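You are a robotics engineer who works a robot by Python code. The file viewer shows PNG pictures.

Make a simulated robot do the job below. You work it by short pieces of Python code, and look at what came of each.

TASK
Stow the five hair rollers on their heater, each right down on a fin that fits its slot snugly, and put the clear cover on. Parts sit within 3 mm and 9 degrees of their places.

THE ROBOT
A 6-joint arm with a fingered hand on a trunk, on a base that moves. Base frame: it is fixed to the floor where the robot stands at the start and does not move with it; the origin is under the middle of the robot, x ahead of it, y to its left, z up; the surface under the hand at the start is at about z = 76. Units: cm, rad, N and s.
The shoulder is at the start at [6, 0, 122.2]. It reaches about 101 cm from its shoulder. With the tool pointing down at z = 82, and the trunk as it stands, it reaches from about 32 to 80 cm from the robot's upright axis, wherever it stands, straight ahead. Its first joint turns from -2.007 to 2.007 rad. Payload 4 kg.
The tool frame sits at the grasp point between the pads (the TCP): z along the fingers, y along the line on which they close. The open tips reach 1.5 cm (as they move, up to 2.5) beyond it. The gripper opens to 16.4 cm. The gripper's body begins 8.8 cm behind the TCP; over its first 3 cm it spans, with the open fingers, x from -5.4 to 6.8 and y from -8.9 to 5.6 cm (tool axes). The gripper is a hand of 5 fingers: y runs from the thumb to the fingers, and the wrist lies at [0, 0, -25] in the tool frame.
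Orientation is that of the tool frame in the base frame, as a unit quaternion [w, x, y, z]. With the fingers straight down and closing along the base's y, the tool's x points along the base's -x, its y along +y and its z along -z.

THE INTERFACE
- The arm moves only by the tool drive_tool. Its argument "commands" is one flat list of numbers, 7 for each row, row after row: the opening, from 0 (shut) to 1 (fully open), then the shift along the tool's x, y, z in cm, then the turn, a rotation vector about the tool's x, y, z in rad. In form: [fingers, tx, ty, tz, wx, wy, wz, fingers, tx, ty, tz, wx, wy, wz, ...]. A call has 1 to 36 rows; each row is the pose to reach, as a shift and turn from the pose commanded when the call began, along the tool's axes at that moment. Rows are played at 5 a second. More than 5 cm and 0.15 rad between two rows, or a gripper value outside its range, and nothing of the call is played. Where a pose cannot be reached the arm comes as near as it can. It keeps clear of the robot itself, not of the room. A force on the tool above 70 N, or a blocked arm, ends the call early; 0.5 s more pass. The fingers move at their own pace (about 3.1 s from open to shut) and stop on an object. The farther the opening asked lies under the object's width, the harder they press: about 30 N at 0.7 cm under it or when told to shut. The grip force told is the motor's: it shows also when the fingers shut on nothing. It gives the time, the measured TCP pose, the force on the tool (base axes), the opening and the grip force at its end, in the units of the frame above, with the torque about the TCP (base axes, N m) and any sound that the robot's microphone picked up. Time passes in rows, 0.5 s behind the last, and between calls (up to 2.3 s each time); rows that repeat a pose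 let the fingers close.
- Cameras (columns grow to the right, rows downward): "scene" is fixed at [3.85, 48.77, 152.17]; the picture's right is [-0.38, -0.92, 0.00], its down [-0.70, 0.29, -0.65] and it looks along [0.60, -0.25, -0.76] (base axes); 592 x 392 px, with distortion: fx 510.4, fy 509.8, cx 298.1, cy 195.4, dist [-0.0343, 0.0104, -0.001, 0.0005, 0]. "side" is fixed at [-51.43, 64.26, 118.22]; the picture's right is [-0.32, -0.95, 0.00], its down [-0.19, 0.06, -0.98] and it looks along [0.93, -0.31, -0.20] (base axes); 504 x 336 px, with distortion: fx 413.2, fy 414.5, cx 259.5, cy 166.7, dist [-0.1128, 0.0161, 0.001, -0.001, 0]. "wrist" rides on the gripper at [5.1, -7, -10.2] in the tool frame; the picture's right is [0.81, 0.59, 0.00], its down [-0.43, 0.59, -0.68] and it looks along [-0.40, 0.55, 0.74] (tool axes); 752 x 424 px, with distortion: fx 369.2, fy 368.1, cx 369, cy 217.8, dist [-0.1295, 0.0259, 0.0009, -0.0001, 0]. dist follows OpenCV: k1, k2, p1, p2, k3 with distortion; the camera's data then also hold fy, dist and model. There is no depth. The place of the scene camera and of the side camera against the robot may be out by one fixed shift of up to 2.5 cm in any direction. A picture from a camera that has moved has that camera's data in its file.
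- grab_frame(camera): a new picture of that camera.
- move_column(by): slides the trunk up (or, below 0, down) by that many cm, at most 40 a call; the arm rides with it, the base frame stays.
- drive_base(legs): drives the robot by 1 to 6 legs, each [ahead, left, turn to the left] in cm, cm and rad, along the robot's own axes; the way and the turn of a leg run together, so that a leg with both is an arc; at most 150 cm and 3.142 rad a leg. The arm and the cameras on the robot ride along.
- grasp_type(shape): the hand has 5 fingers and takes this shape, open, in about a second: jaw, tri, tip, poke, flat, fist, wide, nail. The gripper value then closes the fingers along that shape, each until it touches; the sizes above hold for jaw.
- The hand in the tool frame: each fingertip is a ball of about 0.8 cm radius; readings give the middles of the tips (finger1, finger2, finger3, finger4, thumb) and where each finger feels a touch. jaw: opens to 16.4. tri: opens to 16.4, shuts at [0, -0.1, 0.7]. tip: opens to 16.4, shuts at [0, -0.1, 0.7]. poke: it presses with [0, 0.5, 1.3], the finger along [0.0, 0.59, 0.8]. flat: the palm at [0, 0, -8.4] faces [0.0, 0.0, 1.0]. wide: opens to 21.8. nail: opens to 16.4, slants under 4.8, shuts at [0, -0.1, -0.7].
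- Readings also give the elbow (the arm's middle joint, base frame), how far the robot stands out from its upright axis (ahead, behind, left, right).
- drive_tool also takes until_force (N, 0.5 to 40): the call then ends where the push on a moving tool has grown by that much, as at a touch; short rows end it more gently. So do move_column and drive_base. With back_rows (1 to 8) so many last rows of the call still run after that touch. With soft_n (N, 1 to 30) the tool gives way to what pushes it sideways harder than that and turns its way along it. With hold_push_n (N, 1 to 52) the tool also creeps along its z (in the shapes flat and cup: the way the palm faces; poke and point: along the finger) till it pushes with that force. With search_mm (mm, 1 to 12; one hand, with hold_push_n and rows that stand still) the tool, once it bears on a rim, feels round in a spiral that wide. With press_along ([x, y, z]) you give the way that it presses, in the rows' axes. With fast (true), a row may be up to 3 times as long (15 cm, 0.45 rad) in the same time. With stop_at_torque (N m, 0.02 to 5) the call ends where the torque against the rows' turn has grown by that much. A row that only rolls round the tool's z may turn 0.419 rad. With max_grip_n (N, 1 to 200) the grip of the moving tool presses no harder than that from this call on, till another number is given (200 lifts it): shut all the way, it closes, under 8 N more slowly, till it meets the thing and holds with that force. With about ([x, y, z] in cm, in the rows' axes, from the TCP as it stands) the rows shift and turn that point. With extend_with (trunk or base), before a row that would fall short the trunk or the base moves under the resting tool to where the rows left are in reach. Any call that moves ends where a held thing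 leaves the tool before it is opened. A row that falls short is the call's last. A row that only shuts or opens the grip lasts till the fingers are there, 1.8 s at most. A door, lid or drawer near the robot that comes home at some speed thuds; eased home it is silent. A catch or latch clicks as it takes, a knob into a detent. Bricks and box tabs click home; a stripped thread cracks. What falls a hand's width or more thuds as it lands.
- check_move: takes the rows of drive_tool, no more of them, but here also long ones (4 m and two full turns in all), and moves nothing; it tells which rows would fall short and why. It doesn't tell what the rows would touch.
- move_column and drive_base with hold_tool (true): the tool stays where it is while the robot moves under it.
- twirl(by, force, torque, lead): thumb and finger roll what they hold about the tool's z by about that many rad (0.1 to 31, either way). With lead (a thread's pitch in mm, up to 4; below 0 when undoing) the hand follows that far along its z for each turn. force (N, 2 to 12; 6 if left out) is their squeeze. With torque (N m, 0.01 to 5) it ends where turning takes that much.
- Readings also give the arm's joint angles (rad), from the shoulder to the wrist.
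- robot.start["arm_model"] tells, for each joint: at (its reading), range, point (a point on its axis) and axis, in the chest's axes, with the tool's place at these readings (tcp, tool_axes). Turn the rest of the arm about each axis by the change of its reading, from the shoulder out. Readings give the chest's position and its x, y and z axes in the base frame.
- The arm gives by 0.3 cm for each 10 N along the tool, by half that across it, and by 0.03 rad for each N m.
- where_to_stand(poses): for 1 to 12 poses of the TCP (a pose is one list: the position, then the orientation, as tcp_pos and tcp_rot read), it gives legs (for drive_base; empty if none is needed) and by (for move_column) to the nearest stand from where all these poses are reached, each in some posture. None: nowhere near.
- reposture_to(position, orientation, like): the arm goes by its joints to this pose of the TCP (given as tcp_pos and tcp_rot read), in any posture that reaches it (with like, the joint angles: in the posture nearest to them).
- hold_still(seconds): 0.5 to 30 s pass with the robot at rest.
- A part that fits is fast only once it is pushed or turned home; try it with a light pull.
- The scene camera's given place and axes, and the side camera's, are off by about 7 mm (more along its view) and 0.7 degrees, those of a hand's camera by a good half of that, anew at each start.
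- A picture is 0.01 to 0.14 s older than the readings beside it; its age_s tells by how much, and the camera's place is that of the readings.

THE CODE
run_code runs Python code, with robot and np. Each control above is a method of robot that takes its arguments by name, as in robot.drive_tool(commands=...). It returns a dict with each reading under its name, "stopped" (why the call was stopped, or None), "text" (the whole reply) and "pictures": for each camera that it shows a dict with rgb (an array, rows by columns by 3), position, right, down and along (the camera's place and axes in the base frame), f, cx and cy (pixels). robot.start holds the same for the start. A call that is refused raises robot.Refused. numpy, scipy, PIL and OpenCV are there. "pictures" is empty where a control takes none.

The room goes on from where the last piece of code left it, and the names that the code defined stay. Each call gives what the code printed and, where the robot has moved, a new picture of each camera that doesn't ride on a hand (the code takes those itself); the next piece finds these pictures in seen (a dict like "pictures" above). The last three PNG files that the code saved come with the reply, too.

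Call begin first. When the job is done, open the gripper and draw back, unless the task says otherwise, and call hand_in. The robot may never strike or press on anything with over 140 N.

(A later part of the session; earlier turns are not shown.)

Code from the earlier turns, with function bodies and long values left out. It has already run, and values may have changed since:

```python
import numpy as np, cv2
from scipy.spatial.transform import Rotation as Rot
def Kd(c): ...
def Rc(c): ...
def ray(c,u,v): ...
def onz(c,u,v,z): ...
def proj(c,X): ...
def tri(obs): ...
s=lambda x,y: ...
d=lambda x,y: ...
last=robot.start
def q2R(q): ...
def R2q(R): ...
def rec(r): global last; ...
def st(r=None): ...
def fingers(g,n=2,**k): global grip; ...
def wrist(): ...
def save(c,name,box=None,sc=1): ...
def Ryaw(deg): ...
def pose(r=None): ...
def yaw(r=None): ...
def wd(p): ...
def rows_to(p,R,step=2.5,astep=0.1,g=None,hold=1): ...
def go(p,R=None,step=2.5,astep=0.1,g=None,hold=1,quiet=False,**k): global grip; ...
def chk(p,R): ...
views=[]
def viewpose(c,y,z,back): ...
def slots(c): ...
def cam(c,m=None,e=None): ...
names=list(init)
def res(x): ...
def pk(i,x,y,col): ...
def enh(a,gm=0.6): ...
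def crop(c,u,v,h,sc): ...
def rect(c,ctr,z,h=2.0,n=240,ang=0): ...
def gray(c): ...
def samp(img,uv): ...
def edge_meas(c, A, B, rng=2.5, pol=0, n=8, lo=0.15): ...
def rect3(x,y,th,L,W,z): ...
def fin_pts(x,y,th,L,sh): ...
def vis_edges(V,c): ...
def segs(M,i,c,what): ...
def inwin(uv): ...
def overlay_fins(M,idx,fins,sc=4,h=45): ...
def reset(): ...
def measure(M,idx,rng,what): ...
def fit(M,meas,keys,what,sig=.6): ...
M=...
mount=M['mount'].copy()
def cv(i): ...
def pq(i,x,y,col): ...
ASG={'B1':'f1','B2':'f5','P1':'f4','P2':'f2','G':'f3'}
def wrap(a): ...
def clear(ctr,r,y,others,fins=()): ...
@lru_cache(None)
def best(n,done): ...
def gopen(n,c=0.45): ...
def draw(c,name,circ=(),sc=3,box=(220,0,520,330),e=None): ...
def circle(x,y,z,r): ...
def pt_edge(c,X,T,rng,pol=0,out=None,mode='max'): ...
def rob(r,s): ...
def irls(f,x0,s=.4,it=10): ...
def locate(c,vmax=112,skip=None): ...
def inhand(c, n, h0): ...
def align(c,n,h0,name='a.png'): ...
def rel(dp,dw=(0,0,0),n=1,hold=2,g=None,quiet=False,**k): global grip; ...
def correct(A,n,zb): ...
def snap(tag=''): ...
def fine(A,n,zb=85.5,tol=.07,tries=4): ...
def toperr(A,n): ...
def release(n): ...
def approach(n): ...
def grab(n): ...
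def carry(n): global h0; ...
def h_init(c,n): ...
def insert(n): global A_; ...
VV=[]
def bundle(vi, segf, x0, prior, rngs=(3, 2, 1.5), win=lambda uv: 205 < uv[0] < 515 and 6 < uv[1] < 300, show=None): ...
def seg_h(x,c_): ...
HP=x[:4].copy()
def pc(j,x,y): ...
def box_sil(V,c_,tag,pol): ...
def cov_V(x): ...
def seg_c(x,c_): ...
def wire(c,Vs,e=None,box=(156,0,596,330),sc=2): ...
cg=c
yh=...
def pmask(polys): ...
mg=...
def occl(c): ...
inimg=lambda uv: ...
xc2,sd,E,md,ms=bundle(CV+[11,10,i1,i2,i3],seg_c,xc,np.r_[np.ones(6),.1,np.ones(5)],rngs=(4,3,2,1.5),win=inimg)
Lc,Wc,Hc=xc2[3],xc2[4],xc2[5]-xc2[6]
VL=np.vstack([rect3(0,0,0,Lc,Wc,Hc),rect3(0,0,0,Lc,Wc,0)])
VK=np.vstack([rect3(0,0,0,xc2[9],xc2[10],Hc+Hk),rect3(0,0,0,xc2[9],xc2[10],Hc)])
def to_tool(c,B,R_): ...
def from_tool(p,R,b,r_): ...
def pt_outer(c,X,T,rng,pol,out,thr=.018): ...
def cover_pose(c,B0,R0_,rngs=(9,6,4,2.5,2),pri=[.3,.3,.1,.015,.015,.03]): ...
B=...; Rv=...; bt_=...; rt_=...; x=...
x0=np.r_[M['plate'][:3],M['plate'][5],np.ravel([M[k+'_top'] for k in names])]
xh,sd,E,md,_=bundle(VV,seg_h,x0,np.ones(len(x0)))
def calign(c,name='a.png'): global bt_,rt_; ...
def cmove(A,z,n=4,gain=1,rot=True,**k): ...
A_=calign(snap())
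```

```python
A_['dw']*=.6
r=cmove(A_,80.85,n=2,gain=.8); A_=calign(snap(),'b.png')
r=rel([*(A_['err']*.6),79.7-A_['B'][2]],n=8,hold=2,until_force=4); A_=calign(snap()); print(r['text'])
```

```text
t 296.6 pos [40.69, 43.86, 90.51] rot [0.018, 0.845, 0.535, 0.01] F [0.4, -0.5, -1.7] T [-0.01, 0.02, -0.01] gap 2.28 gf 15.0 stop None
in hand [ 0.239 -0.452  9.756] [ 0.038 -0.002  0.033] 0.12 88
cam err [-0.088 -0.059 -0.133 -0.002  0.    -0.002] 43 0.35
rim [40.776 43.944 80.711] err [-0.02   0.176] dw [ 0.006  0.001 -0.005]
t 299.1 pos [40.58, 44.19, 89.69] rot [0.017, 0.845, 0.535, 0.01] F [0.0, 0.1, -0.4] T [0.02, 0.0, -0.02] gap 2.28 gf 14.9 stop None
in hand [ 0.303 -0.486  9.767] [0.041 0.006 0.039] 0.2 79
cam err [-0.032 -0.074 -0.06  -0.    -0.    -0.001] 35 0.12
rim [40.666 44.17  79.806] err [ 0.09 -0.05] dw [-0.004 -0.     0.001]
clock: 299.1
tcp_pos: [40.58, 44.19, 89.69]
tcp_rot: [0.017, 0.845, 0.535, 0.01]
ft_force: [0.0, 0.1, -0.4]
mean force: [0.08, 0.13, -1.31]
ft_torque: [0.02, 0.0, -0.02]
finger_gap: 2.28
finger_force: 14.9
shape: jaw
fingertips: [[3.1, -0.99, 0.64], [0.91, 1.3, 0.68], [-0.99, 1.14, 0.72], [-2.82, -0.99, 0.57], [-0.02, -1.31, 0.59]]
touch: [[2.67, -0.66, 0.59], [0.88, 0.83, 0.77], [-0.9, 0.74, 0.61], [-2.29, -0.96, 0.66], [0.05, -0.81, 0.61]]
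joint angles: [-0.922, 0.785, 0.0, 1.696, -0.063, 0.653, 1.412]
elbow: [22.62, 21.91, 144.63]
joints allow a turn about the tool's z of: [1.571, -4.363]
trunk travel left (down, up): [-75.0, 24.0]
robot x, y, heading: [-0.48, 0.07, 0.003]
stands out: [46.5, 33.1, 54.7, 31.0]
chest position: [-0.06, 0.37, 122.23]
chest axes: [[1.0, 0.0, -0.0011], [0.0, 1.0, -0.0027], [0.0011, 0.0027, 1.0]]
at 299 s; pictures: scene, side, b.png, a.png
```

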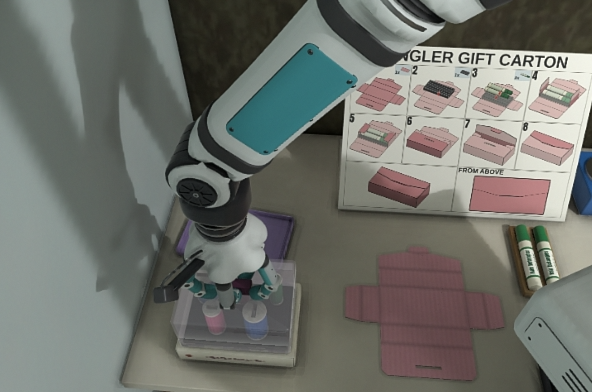

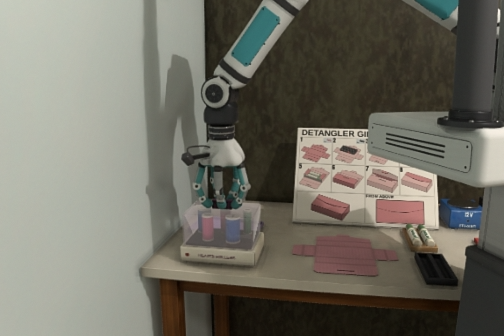

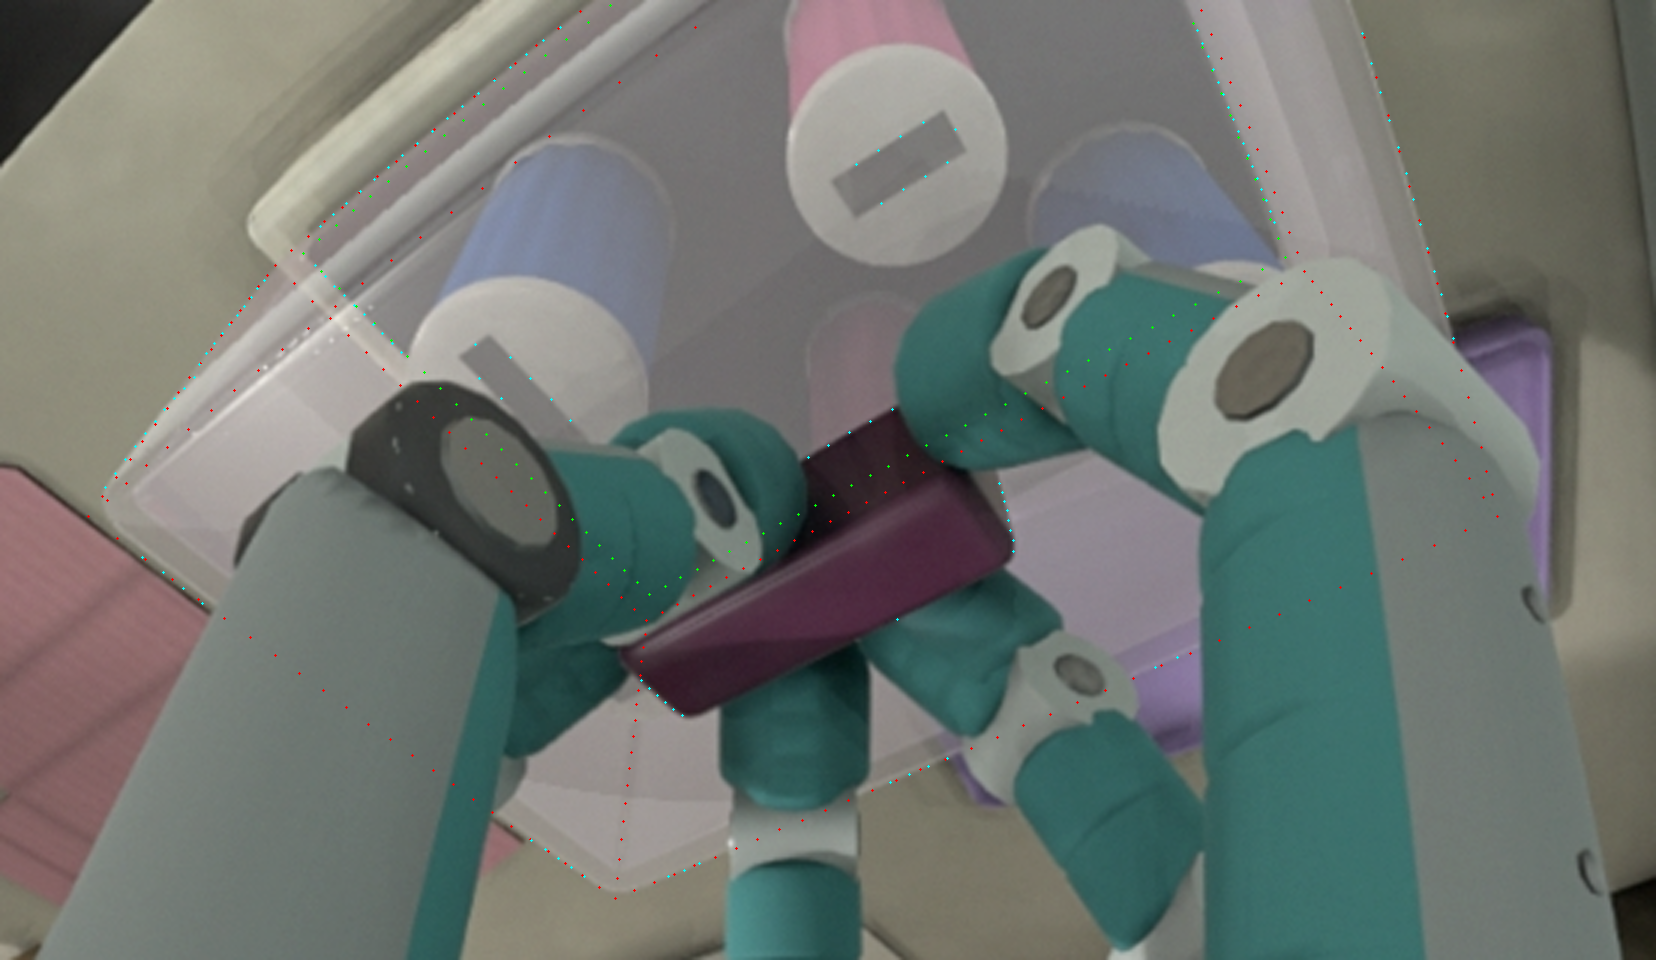

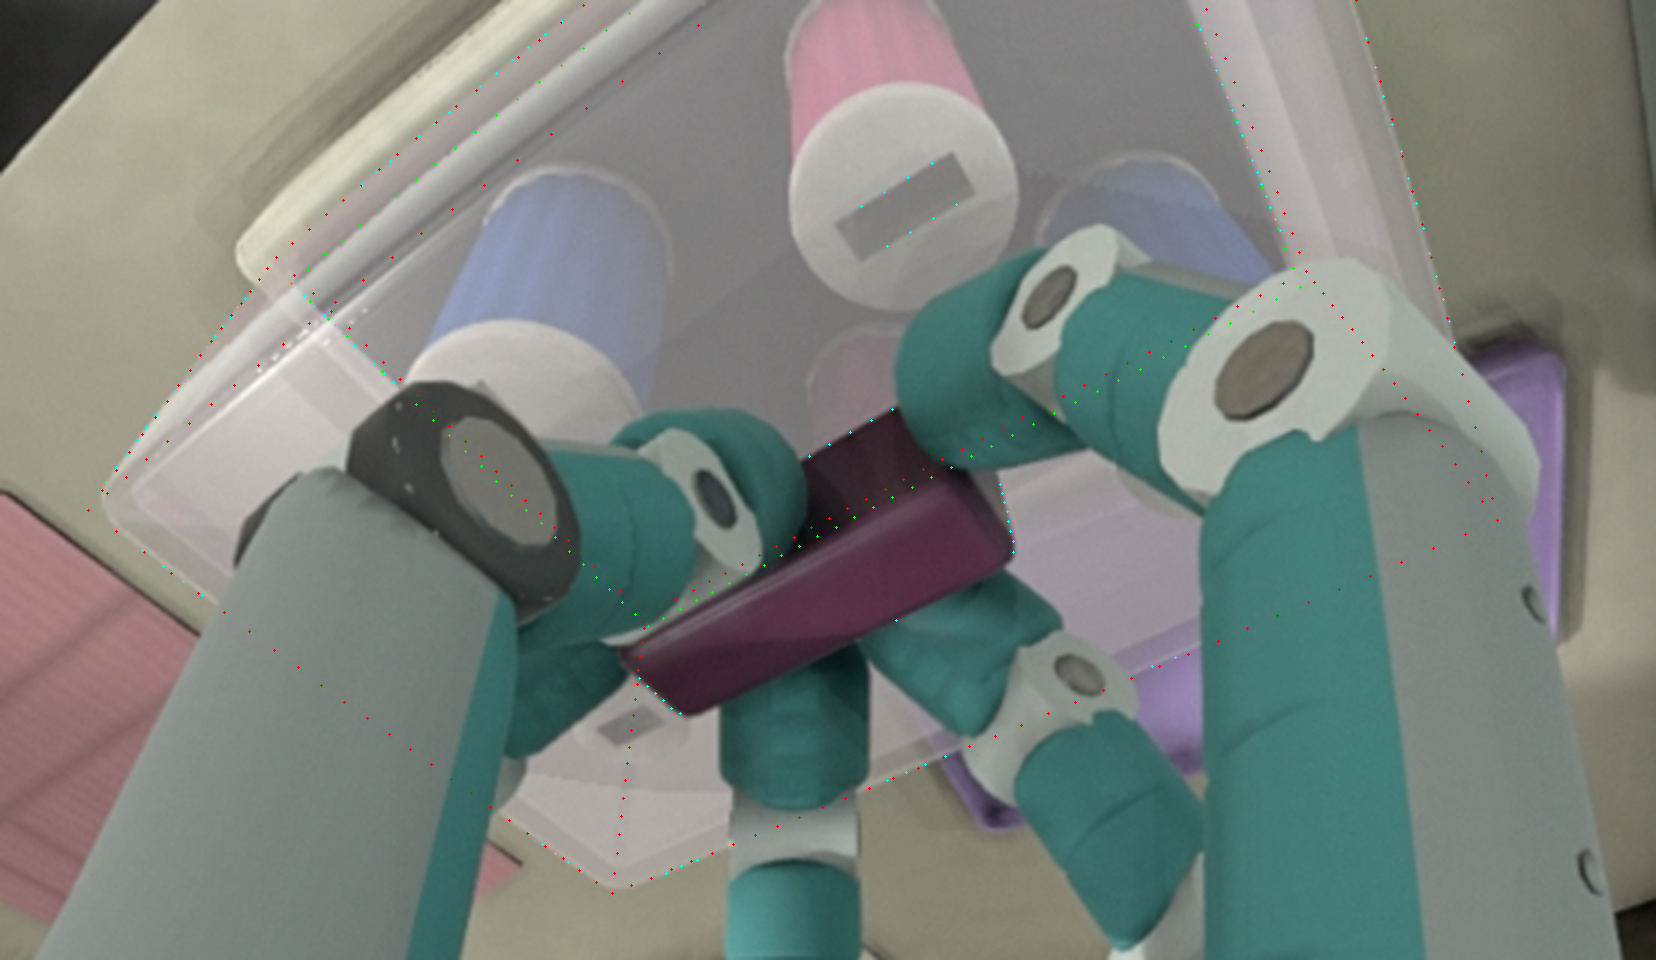

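```python
r=rel([0,0,-0.9],n=6,hold=2,until_force=5); A_=calign(snap()); print(r['text'])
sd_=robot.grab_frame(camera='side')['pictures']['side']; save(sd_,'b.png',(170,180,280,275),10)
```

```text
t 300.2 pos [40.77, 44.01, 89.63] rot [0.017, 0.845, 0.535, 0.01] F [0.3, -0.4, -0.7] T [0.06, 0.02, 0.01] gap 2.29 gf 15.3 stop stopped in row 3: the force on the tool changed by as much as was asked; the commanded pose now lies on the row's line, as far along as the tool got
in hand [ 0.307 -0.528  9.754] [0.045 0.006 0.04 ] 0.23 78
cam err [ 0.009 -0.066  0.004 -0.     0.    -0.   ] 22 0.1
rim [40.768 44.323 79.894] err [-0.012 -0.203] dw [-0.007 -0.004 -0.001]
clock: 300.2
tcp_pos: [40.77, 44.01, 89.63]
tcp_rot: [0.017, 0.845, 0.535, 0.01]
ft_force: [0.3, -0.4, -0.7]
ft_torque: [0.06, 0.02, 0.01]
finger_gap: 2.29
finger_force: 15.3
shape: jaw
fingertips: [[3.1, -0.99, 0.64], [0.91, 1.3, 0.68], [-0.99, 1.14, 0.72], [-2.81, -0.92, 0.61], [-0.02, -1.31, 0.59]]
touch: [[2.7, -0.65, 0.61], [0.91, 0.85, 0.73], [-0.97, 0.77, 0.59], [-2.29, -0.83, 0.47], [-0.07, -0.82, 0.56]]
joint angles: [-0.92, 0.787, 0.0, 1.693, -0.063, 0.654, 1.41]
elbow: [22.83, 22.09, 144.16]
joints allow a turn about the tool's z of: [1.571, -4.363]
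trunk travel left (down, up): [-75.0, 24.0]
robot x, y, heading: [-0.48, 0.07, 0.003]
stands out: [46.6, 33.1, 54.7, 31.0]
chest position: [-0.07, 0.37, 122.22]
chest axes: [[1.0, 0.0, -0.001], [0.0, 1.0, -0.0027], [0.001, 0.0027, 1.0]]
stopped in row 3: the force on the tool changed by as much as was asked; the commanded pose now lies on the row's line, as far along as the tool got
at 300 s; pictures: scene, side, a.png, b.png
```

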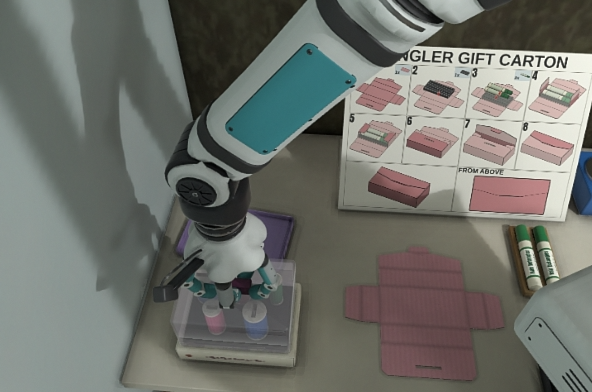

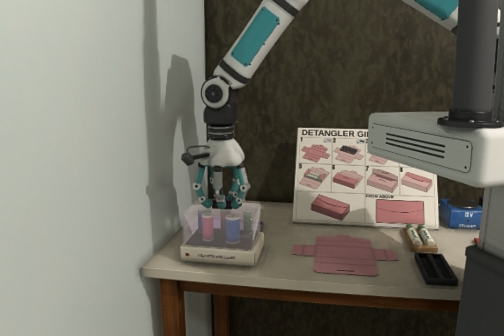

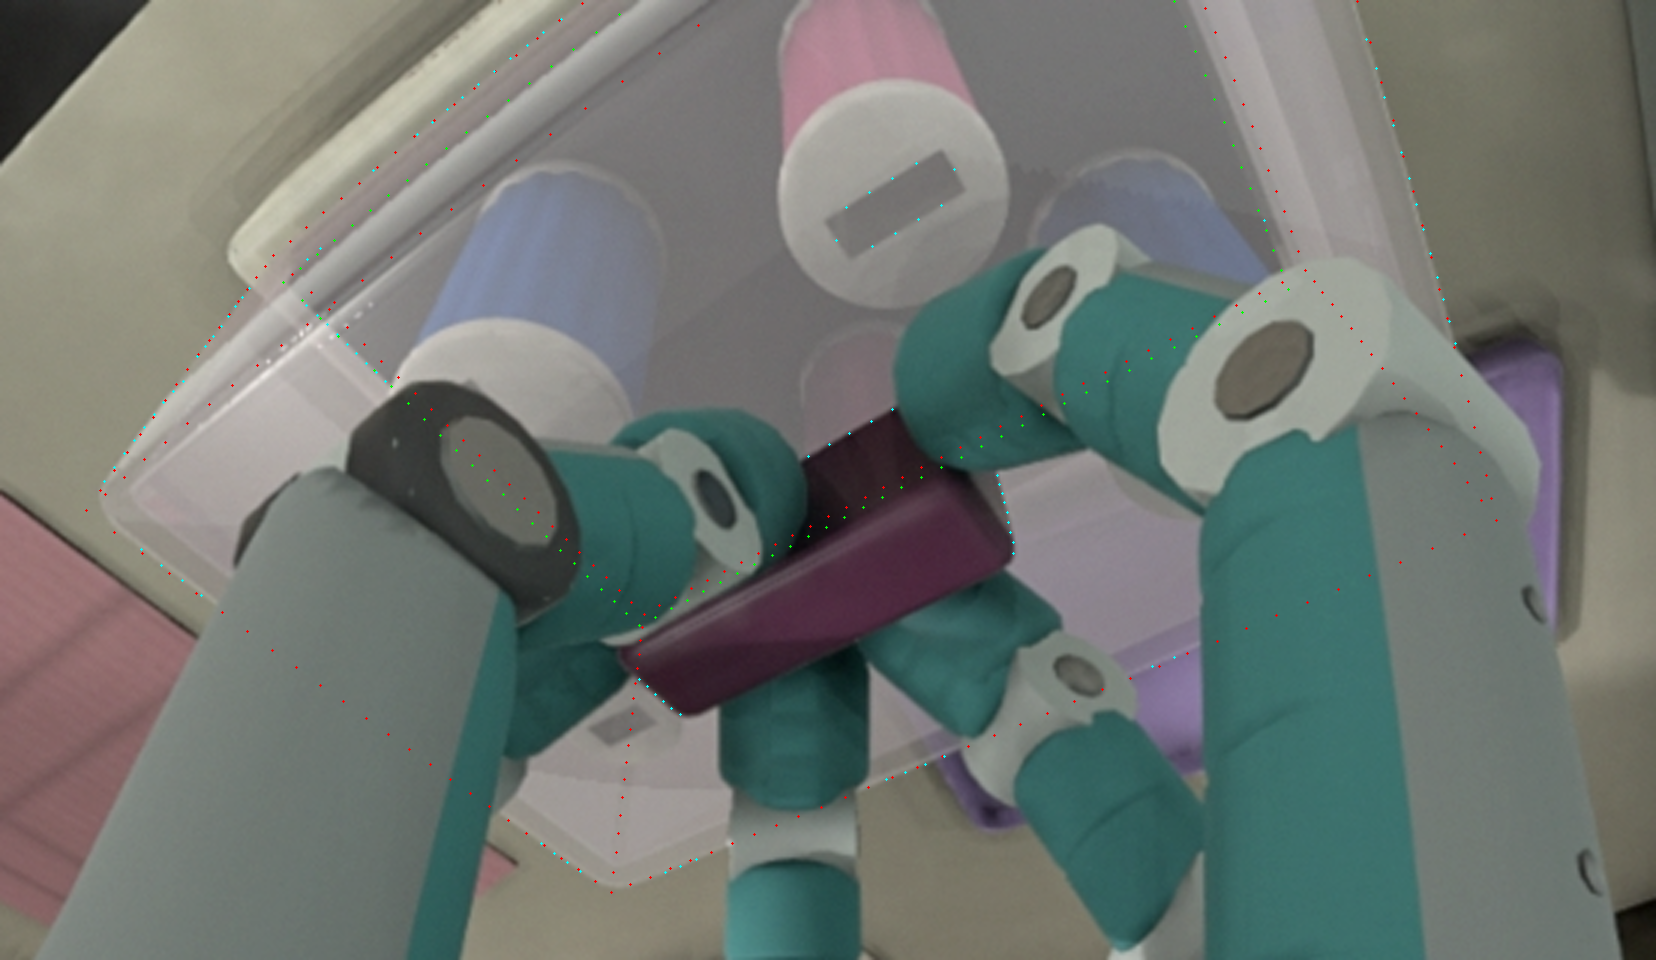

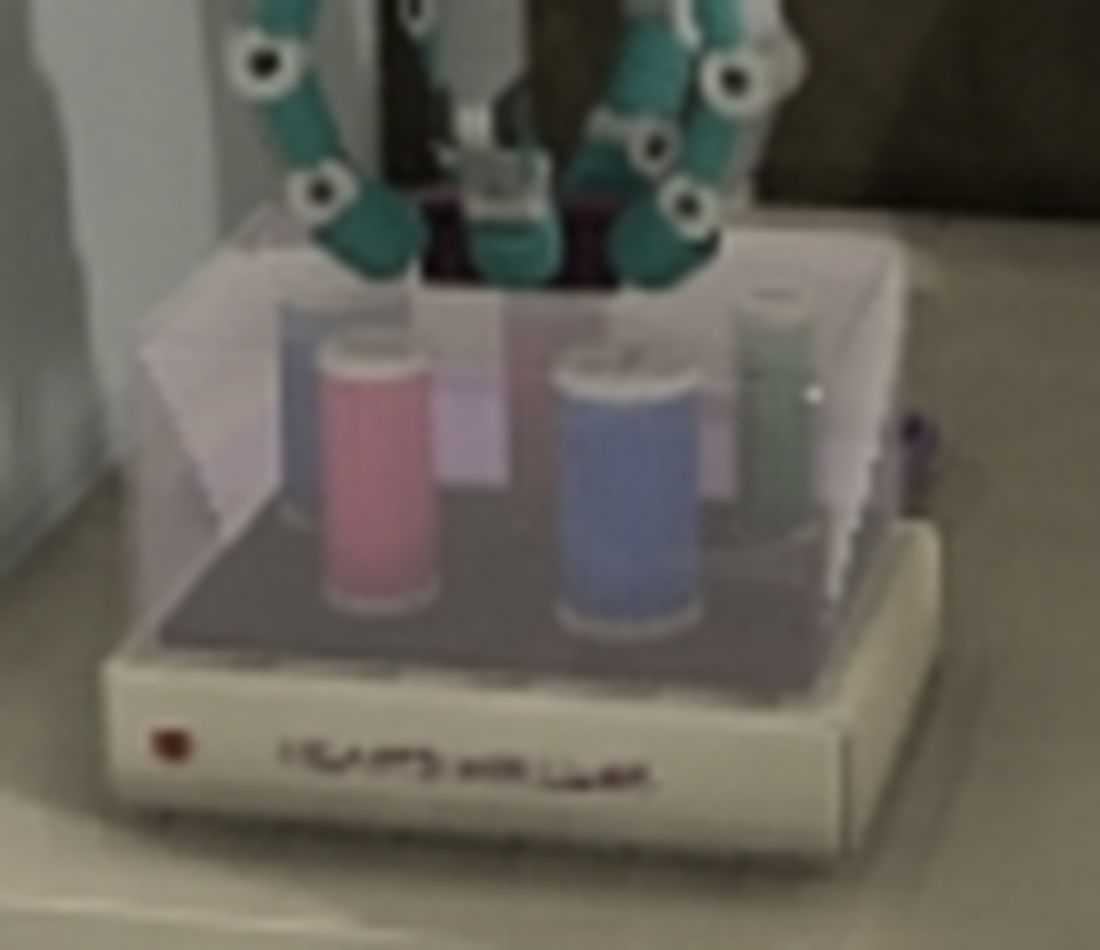

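```python
r=rel([-0.02,-0.1,0.03],n=2,hold=3); print(r.get('mean force')); A_=calign(snap(),'b.png')
r=rel([0,0,0],n=1,hold=8,hold_push_n=6); print(r['text']); A_=calign(snap())
```

```text
t 302.5 pos [40.76, 43.86, 89.68] rot [0.017, 0.845, 0.535, 0.01] F [-1.0, -0.3, -0.3] T [0.02, 0.01, 0.02] gap 2.35 gf 14.8 stop None
[0.22, -0.47, -0.28]
in hand [ 0.309 -0.517  9.756] [0.043 0.007 0.047] 0.27 77
cam err [-0.124 -0.044  0.    -0.001  0.001  0.001] 40 0.05
rim [40.768 44.12  79.858] err [-0.011  0.   ] dw [-0.006 -0.002  0.007]
t 304.8 pos [40.78, 43.84, 89.67] rot [0.017, 0.845, 0.535, 0.01] F [0.3, 0.8, 3.3] T [0.05, 0.02, 0.03] gap 2.33 gf 15.0 stop None
clock: 304.8
tcp_pos: [40.78, 43.84, 89.67]
tcp_rot: [0.017, 0.845, 0.535, 0.01]
ft_force: [0.3, 0.8, 3.3]
mean force: [-0.08, -0.57, 4.14]
ft_torque: [0.05, 0.02, 0.03]
finger_gap: 2.33
finger_force: 15.0
shape: jaw
fingertips: [[3.1, -0.99, 0.64], [0.91, 1.3, 0.68], [-0.87, 1.16, 0.74], [-2.76, -1.02, 0.68], [-0.02, -1.31, 0.59]]
touch: [[2.68, -0.75, 0.62], [0.88, 0.79, 0.56], [-0.89, 0.7, 0.65], [-2.26, -0.91, 0.61], [0.03, -0.87, 0.59]]
joint angles: [-0.916, 0.785, 0.0, 1.698, -0.065, 0.649, 1.408]
elbow: [22.7, 21.85, 144.31]
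joints allow a turn about the tool's z of: [1.571, -4.363]
trunk travel left (down, up): [-75.0, 24.0]
robot x, y, heading: [-0.48, 0.07, 0.003]
stands out: [46.6, 33.1, 54.5, 31.0]
chest position: [-0.09, 0.36, 122.22]
chest axes: [[1.0, 0.0001, -0.0008], [-0.0001, 1.0, -0.0026], [0.0008, 0.0026, 1.0]]
in hand [ 0.31  -0.537  9.746] [0.045 0.006 0.049] 0.28 76
cam err [-0.123 -0.043  0.005 -0.001  0.001  0.001] 38 0.06
rim [40.781 44.109 79.863] err [-0.025  0.011] dw [-0.007 -0.003  0.007]
at 305 s; pictures: scene, side, b.png, a.png
```

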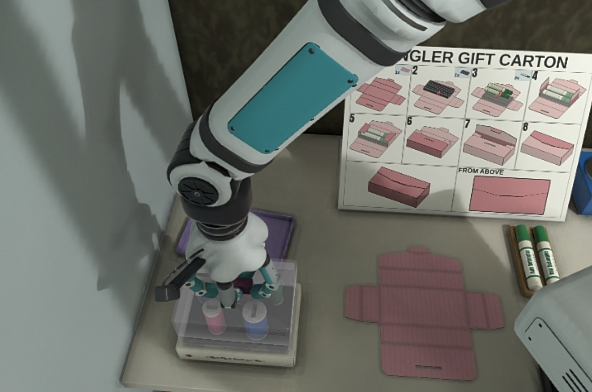

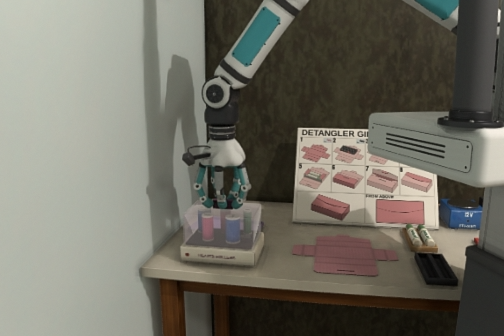

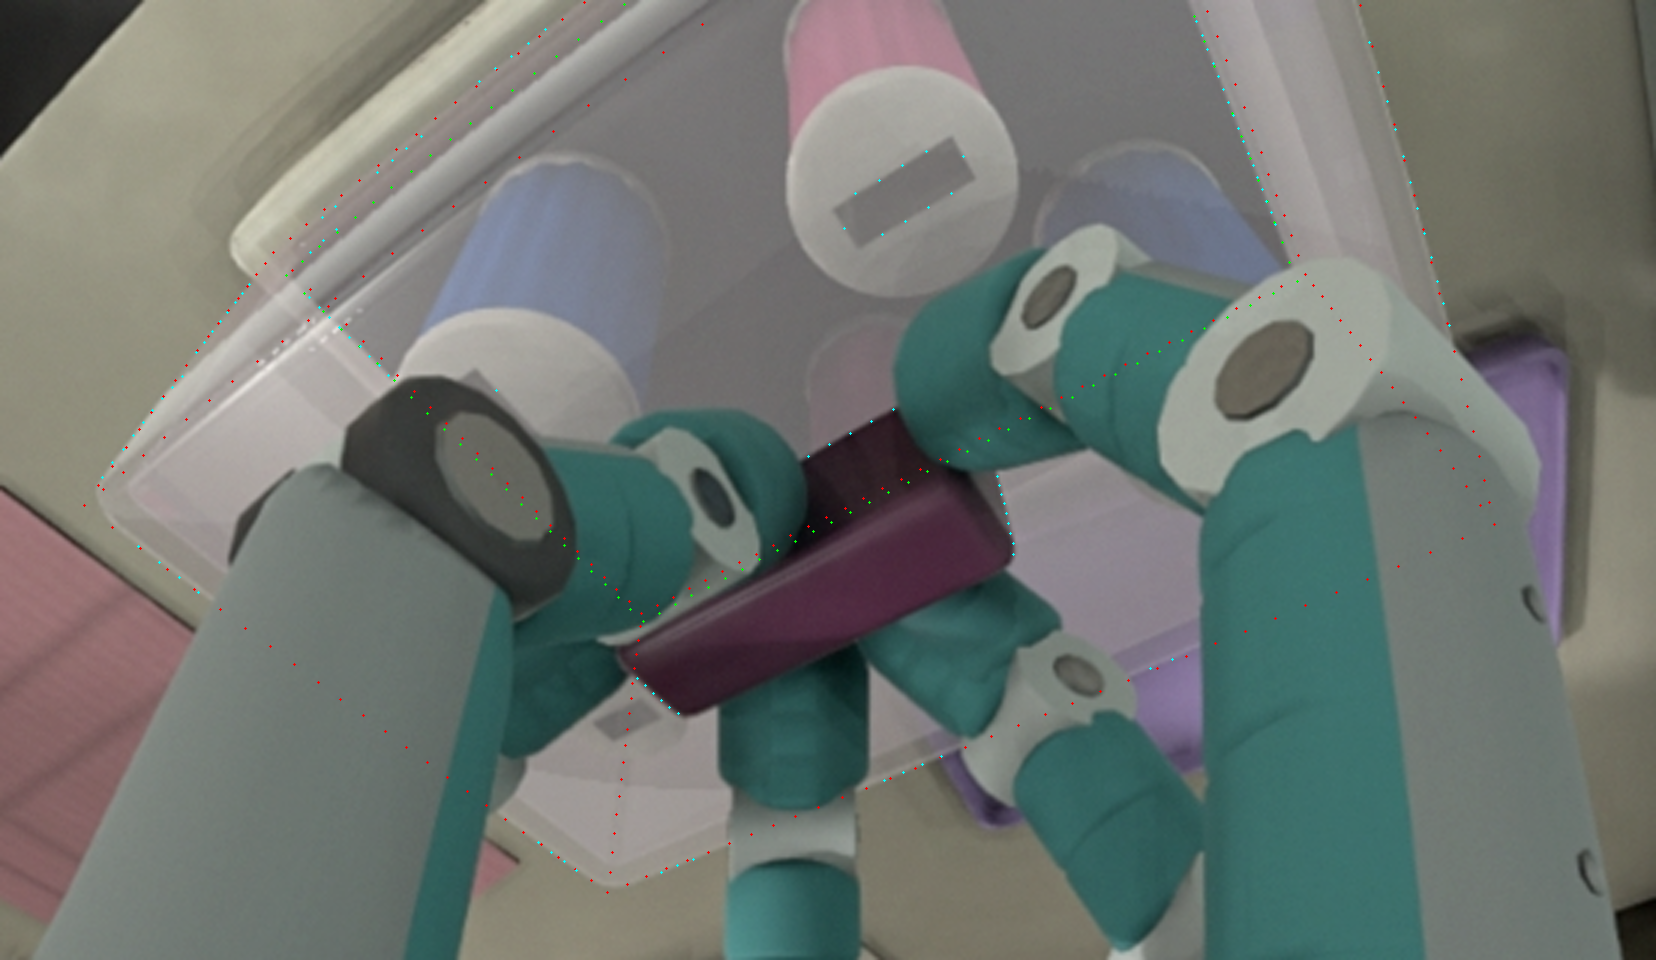

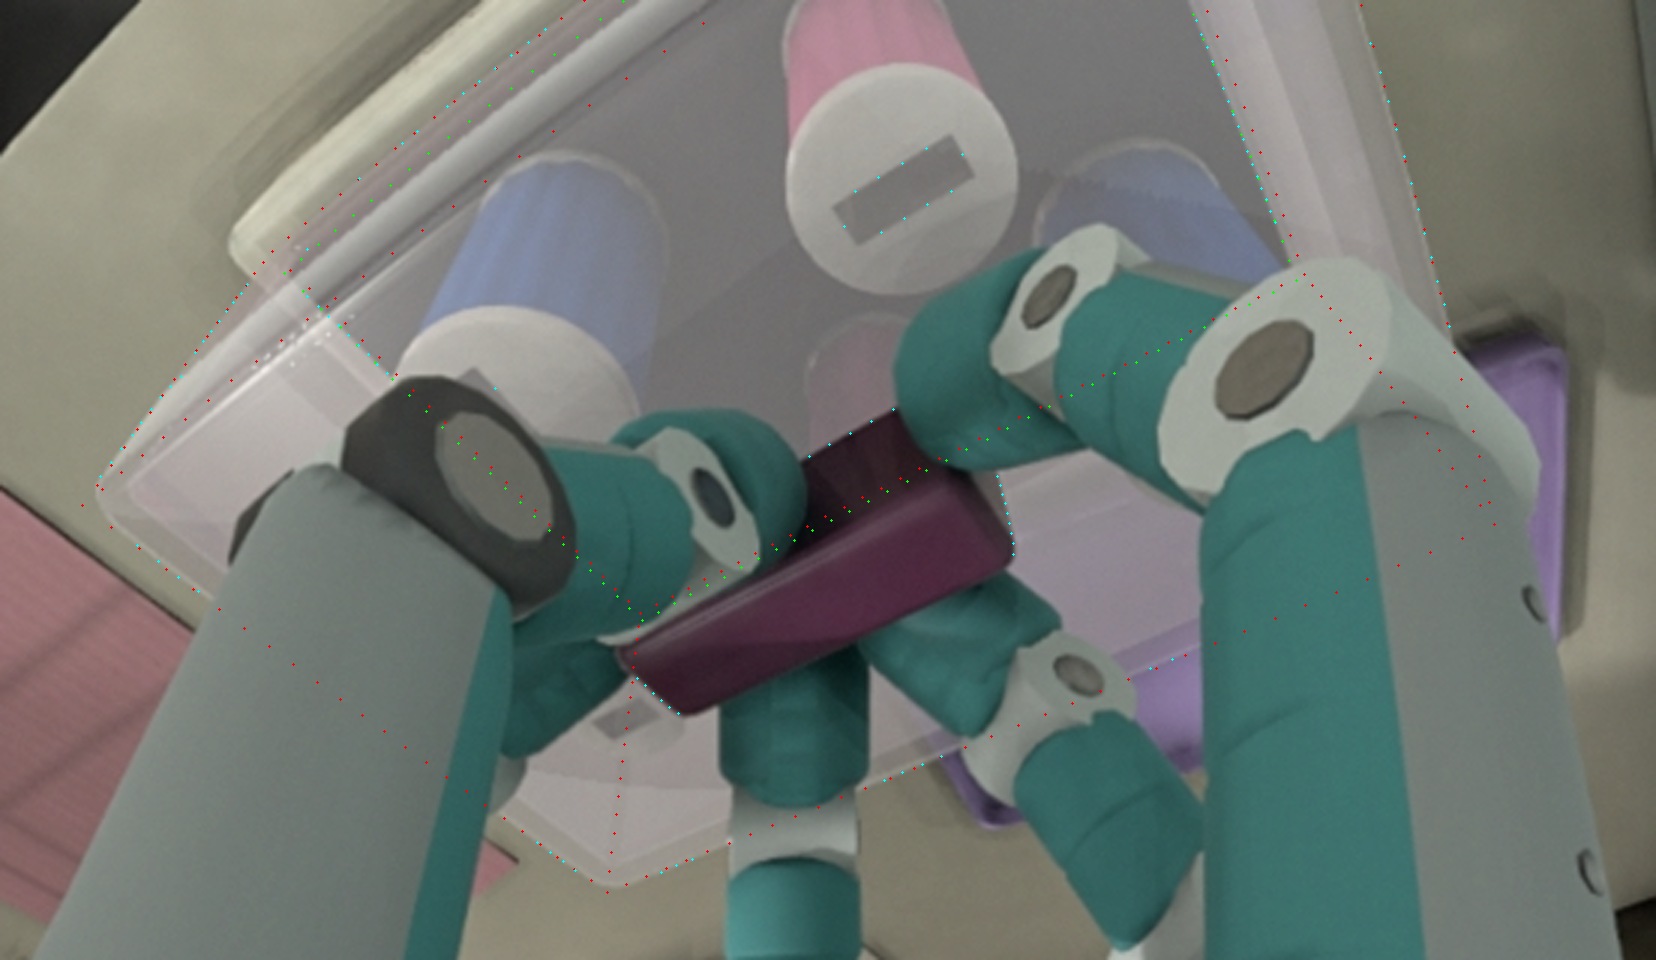

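```python
r=rel([0,0,0],n=1,hold=8,hold_push_n=15); print(r.get('mean force'),[l for l in r['text'].split('\n') if 'sound' in l or 'click' in l or 'heard' in l]); A_=calign(snap(),'b.png')
r=rel([0,0,0.15],n=1,hold=2); print(r.get('mean force'))
r=fingers(0.38,8); st(r); print(r['fingertips'],r.get('touch'))
r=rel([0,0,3.5],n=7,hold=0,until_force=4)
if not r['stopped']:
    go([40,42,99],yh,quiet=True); fingers(1,6)
    ims=[];FV=[]
    for y in [-115,-60,0,60,105]:
        p=viewpose([41,43.5],y,99,3); print(y,round(wd(p),1))
        go(p,y,hold=3,quiet=True); c=snap('F%d'%y); FV.append(len(views)-1); ims.append(c['rgb'][:300, 176:576])
        if last['stopped']: break
    save(np.vstack([np.hstack(ims[:2]),np.hstack(ims[2:4])]),'a.png',sc=2)
```

```text
t 307.1 pos [40.79, 43.85, 89.63] rot [0.017, 0.845, 0.535, 0.01] F [-2.3, -2.2, 12.4] T [0.02, 0.01, 0.0] gap 2.36 gf 14.8 stop None
[-0.84, -1.85, 12.07] []
in hand [ 0.287 -0.537  9.699] [0.045 0.005 0.049] 0.29 73
cam err [ 0.057 -0.044  0.001 -0.001  0.    -0.   ] 39 0.07
rim [40.775 44.112 79.868] err [-0.019  0.008] dw [-0.008 -0.003  0.008]
t 308.2 pos [40.79, 43.86, 89.63] rot [0.017, 0.844, 0.536, 0.01] F [-0.3, -3.9, 10.0] T [0.04, -0.01, 0.06] gap 2.38 gf 15.7 stop None
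[0.12, -3.57, 10.11]
t 313.0 pos [40.76, 43.87, 89.7] rot [0.018, 0.845, 0.535, 0.01] F [-0.5, 0.3, -0.3] T [0.02, 0.01, 0.04] gap 6.39 gf 0.0 stop None
[[3.82, -1.18, 0.64], [2.29, 3.07, 0.56], [-2.29, 3.19, 0.66], [-3.66, -1.23, 0.59], [-0.05, -3.93, 0.57]] None
t 314.8 pos [40.81, 43.86, 92.62] rot [0.018, 0.845, 0.535, 0.01] F [0.1, -0.7, 0.5] T [0.03, -0.01, -0.03] gap 6.39 gf 0.1 stop None
-115 15.8
-60 18.6
0 20.5
60 19.4
105 17.2
at 331 s; pictures: scene, side, b.png, a.png
```

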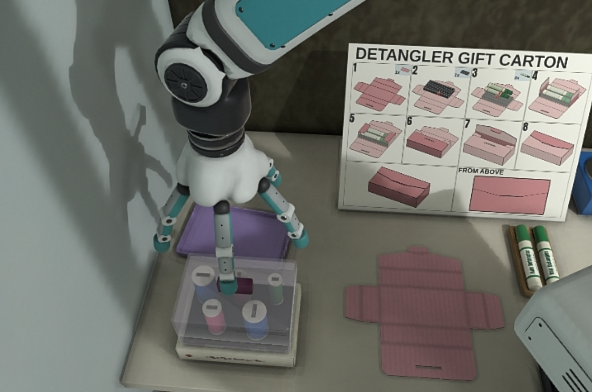

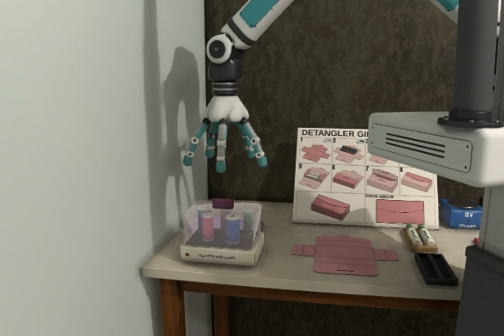

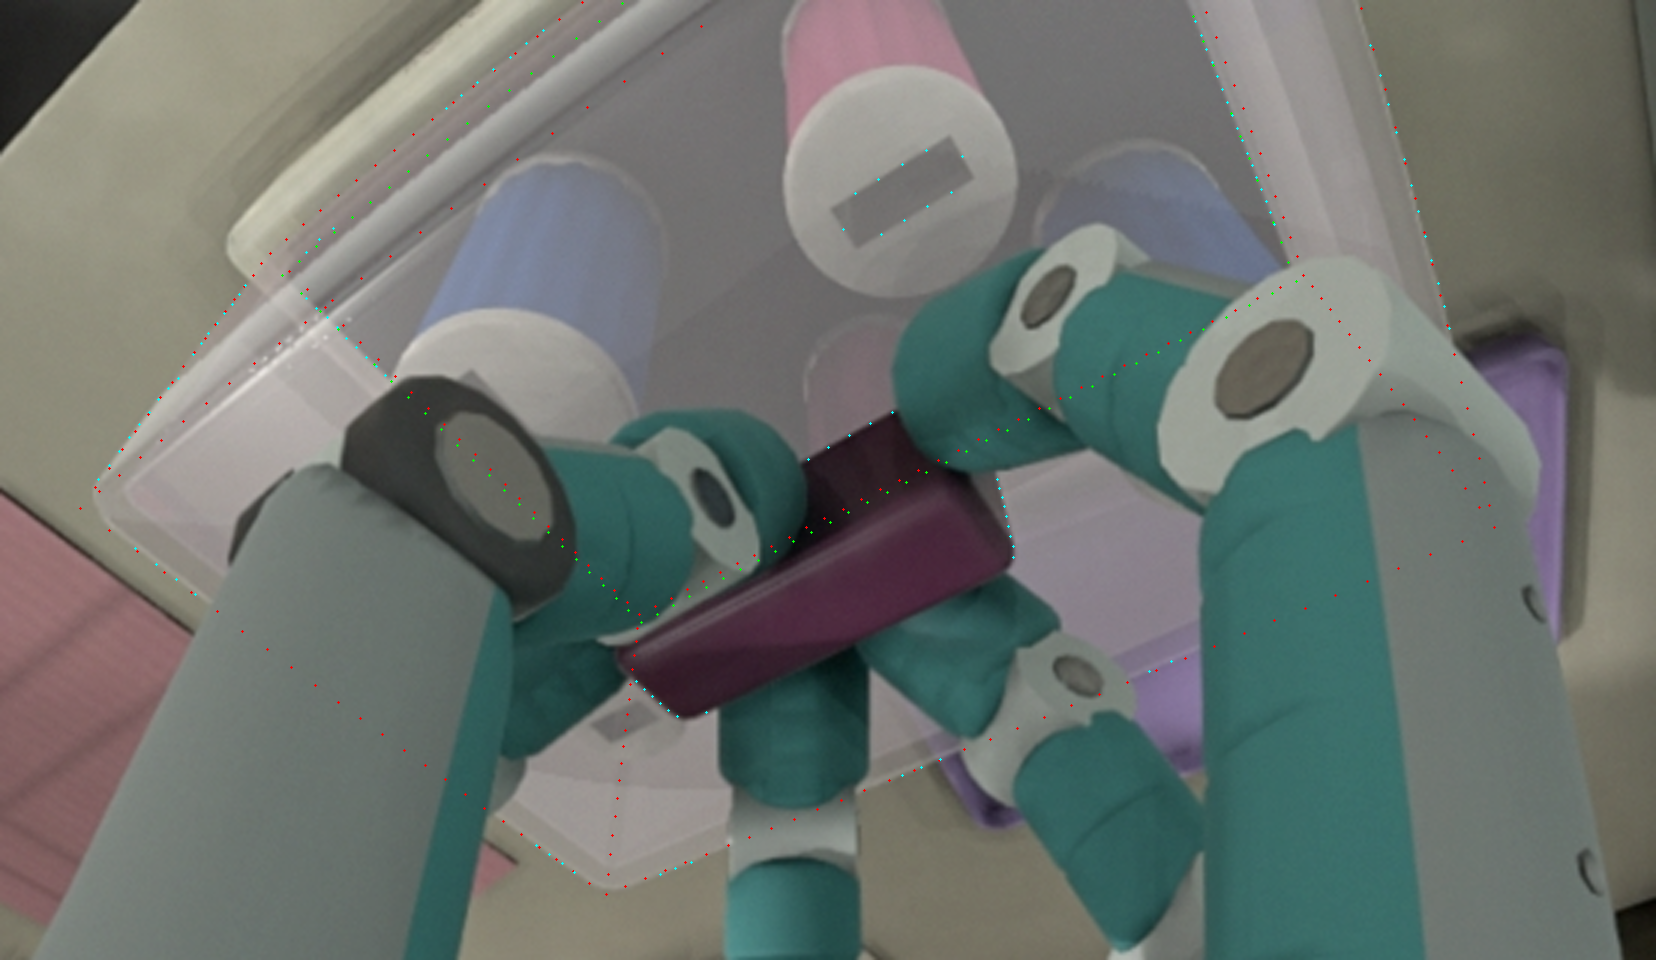

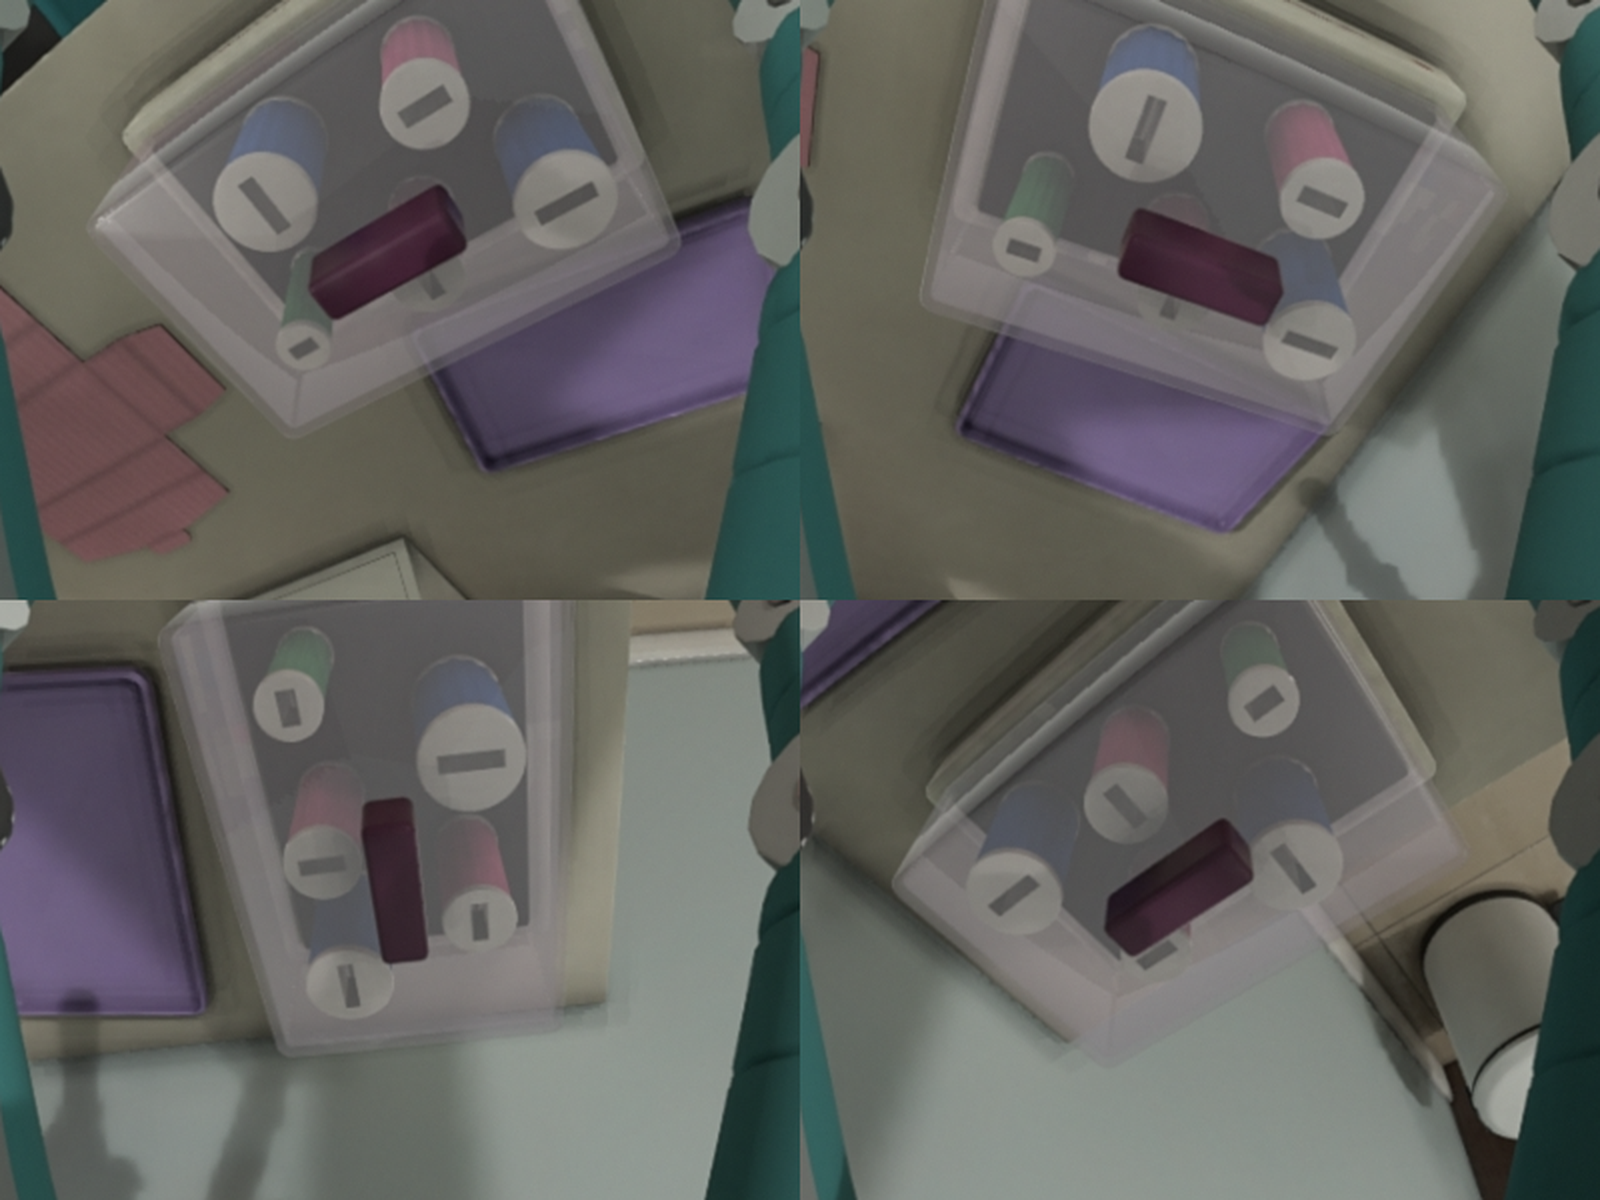

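```python
def seg_f(x,c_):
    Rv=Rot.from_rotvec([x[27],x[28],0])*Rot.from_euler('z',x[29]); B=x[24:27]
    return seg_h(x[:24],c_)+box_sil(B+Rv.apply(VL),c_,'c',0)+box_sil(B+Rv.apply(VK),c_,'k',1)
x0=np.r_[xh,HP[:2],79.86,0,0,HP[2]]
xf,sd,E,md,_=bundle(FV,seg_f,x0,np.r_[np.full(24,.3),.5,.5,.5,.05,.05,.05],rngs=(3,2,1.5))
print('plate',xf[:4],'before',xh[:4],md)
for j,k in enumerate(names): print(k,xf[4+4*j:6+4*j]-M[ASG[k]][:2]-(xf[:2]-[40.759,44.084]),np.degrees(xf[6+4*j]-M[ASG[k]][2]).round(1),'top above plate',(xf[7+4*j]-xf[3]).round(2))
print('cover offset',xf[24:26]-xf[:2],'rim below plate',xf[3]-xf[26],'tilt deg',np.degrees(xf[27:29]),'yaw deg',np.degrees(xf[29]-xf[2]),sd[24:])
Rv=Rot.from_rotvec([xf[27],xf[28],0])*Rot.from_euler('z',xf[29])
save(np.hstack([wire(views[FV[j]],[xf[24:27]+Rv.apply(VL),xf[24:27]+Rv.apply(VK)],E[j],box=(176,0,576,280)) for j in (1,4)]),'a.png')
go([40,30,108],40,quiet=True); go([42,16,112],0)
s_=robot.grab_frame(camera='scene')['pictures']['scene']; d_=robot.grab_frame(camera='side')['pictures']['side']
save(s_,'b.png',(150,180,330,380),5); save(d_,'c.png',(170,180,280,275),9)
```

```text
plate [40.761 44.061  1.088 80.705] before [40.756 44.12   1.089 80.544] 0.17539643093866203
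B1 [-0.062  0.1  ] 0.1 top above plate 6.27
B2 [-0.019  0.105] -0.1 top above plate 6.32
P1 [0.008 0.057] -0.7 top above plate 6.29
P2 [0.016 0.087] -0.9 top above plate 6.28
G [0.006 0.031] 0.2 top above plate 6.29
cover offset [ 0.016 -0.099] rim below plate 0.7461112010982873 tilt deg [-0.326  0.123] yaw deg -0.2667341663659941 [0.036 0.037 0.022 0.002 0.002 0.002]
t 336.0 pos [42.01, 15.85, 111.98] rot [-0.002, 0.001, 1.0, -0.001] F [0.4, -0.1, 0.2] T [0.01, 0.0, 0.01] gap 16.41 gf 0.1 stop None
at 336 s; pictures: scene, side, a.png, b.png, c.png
```

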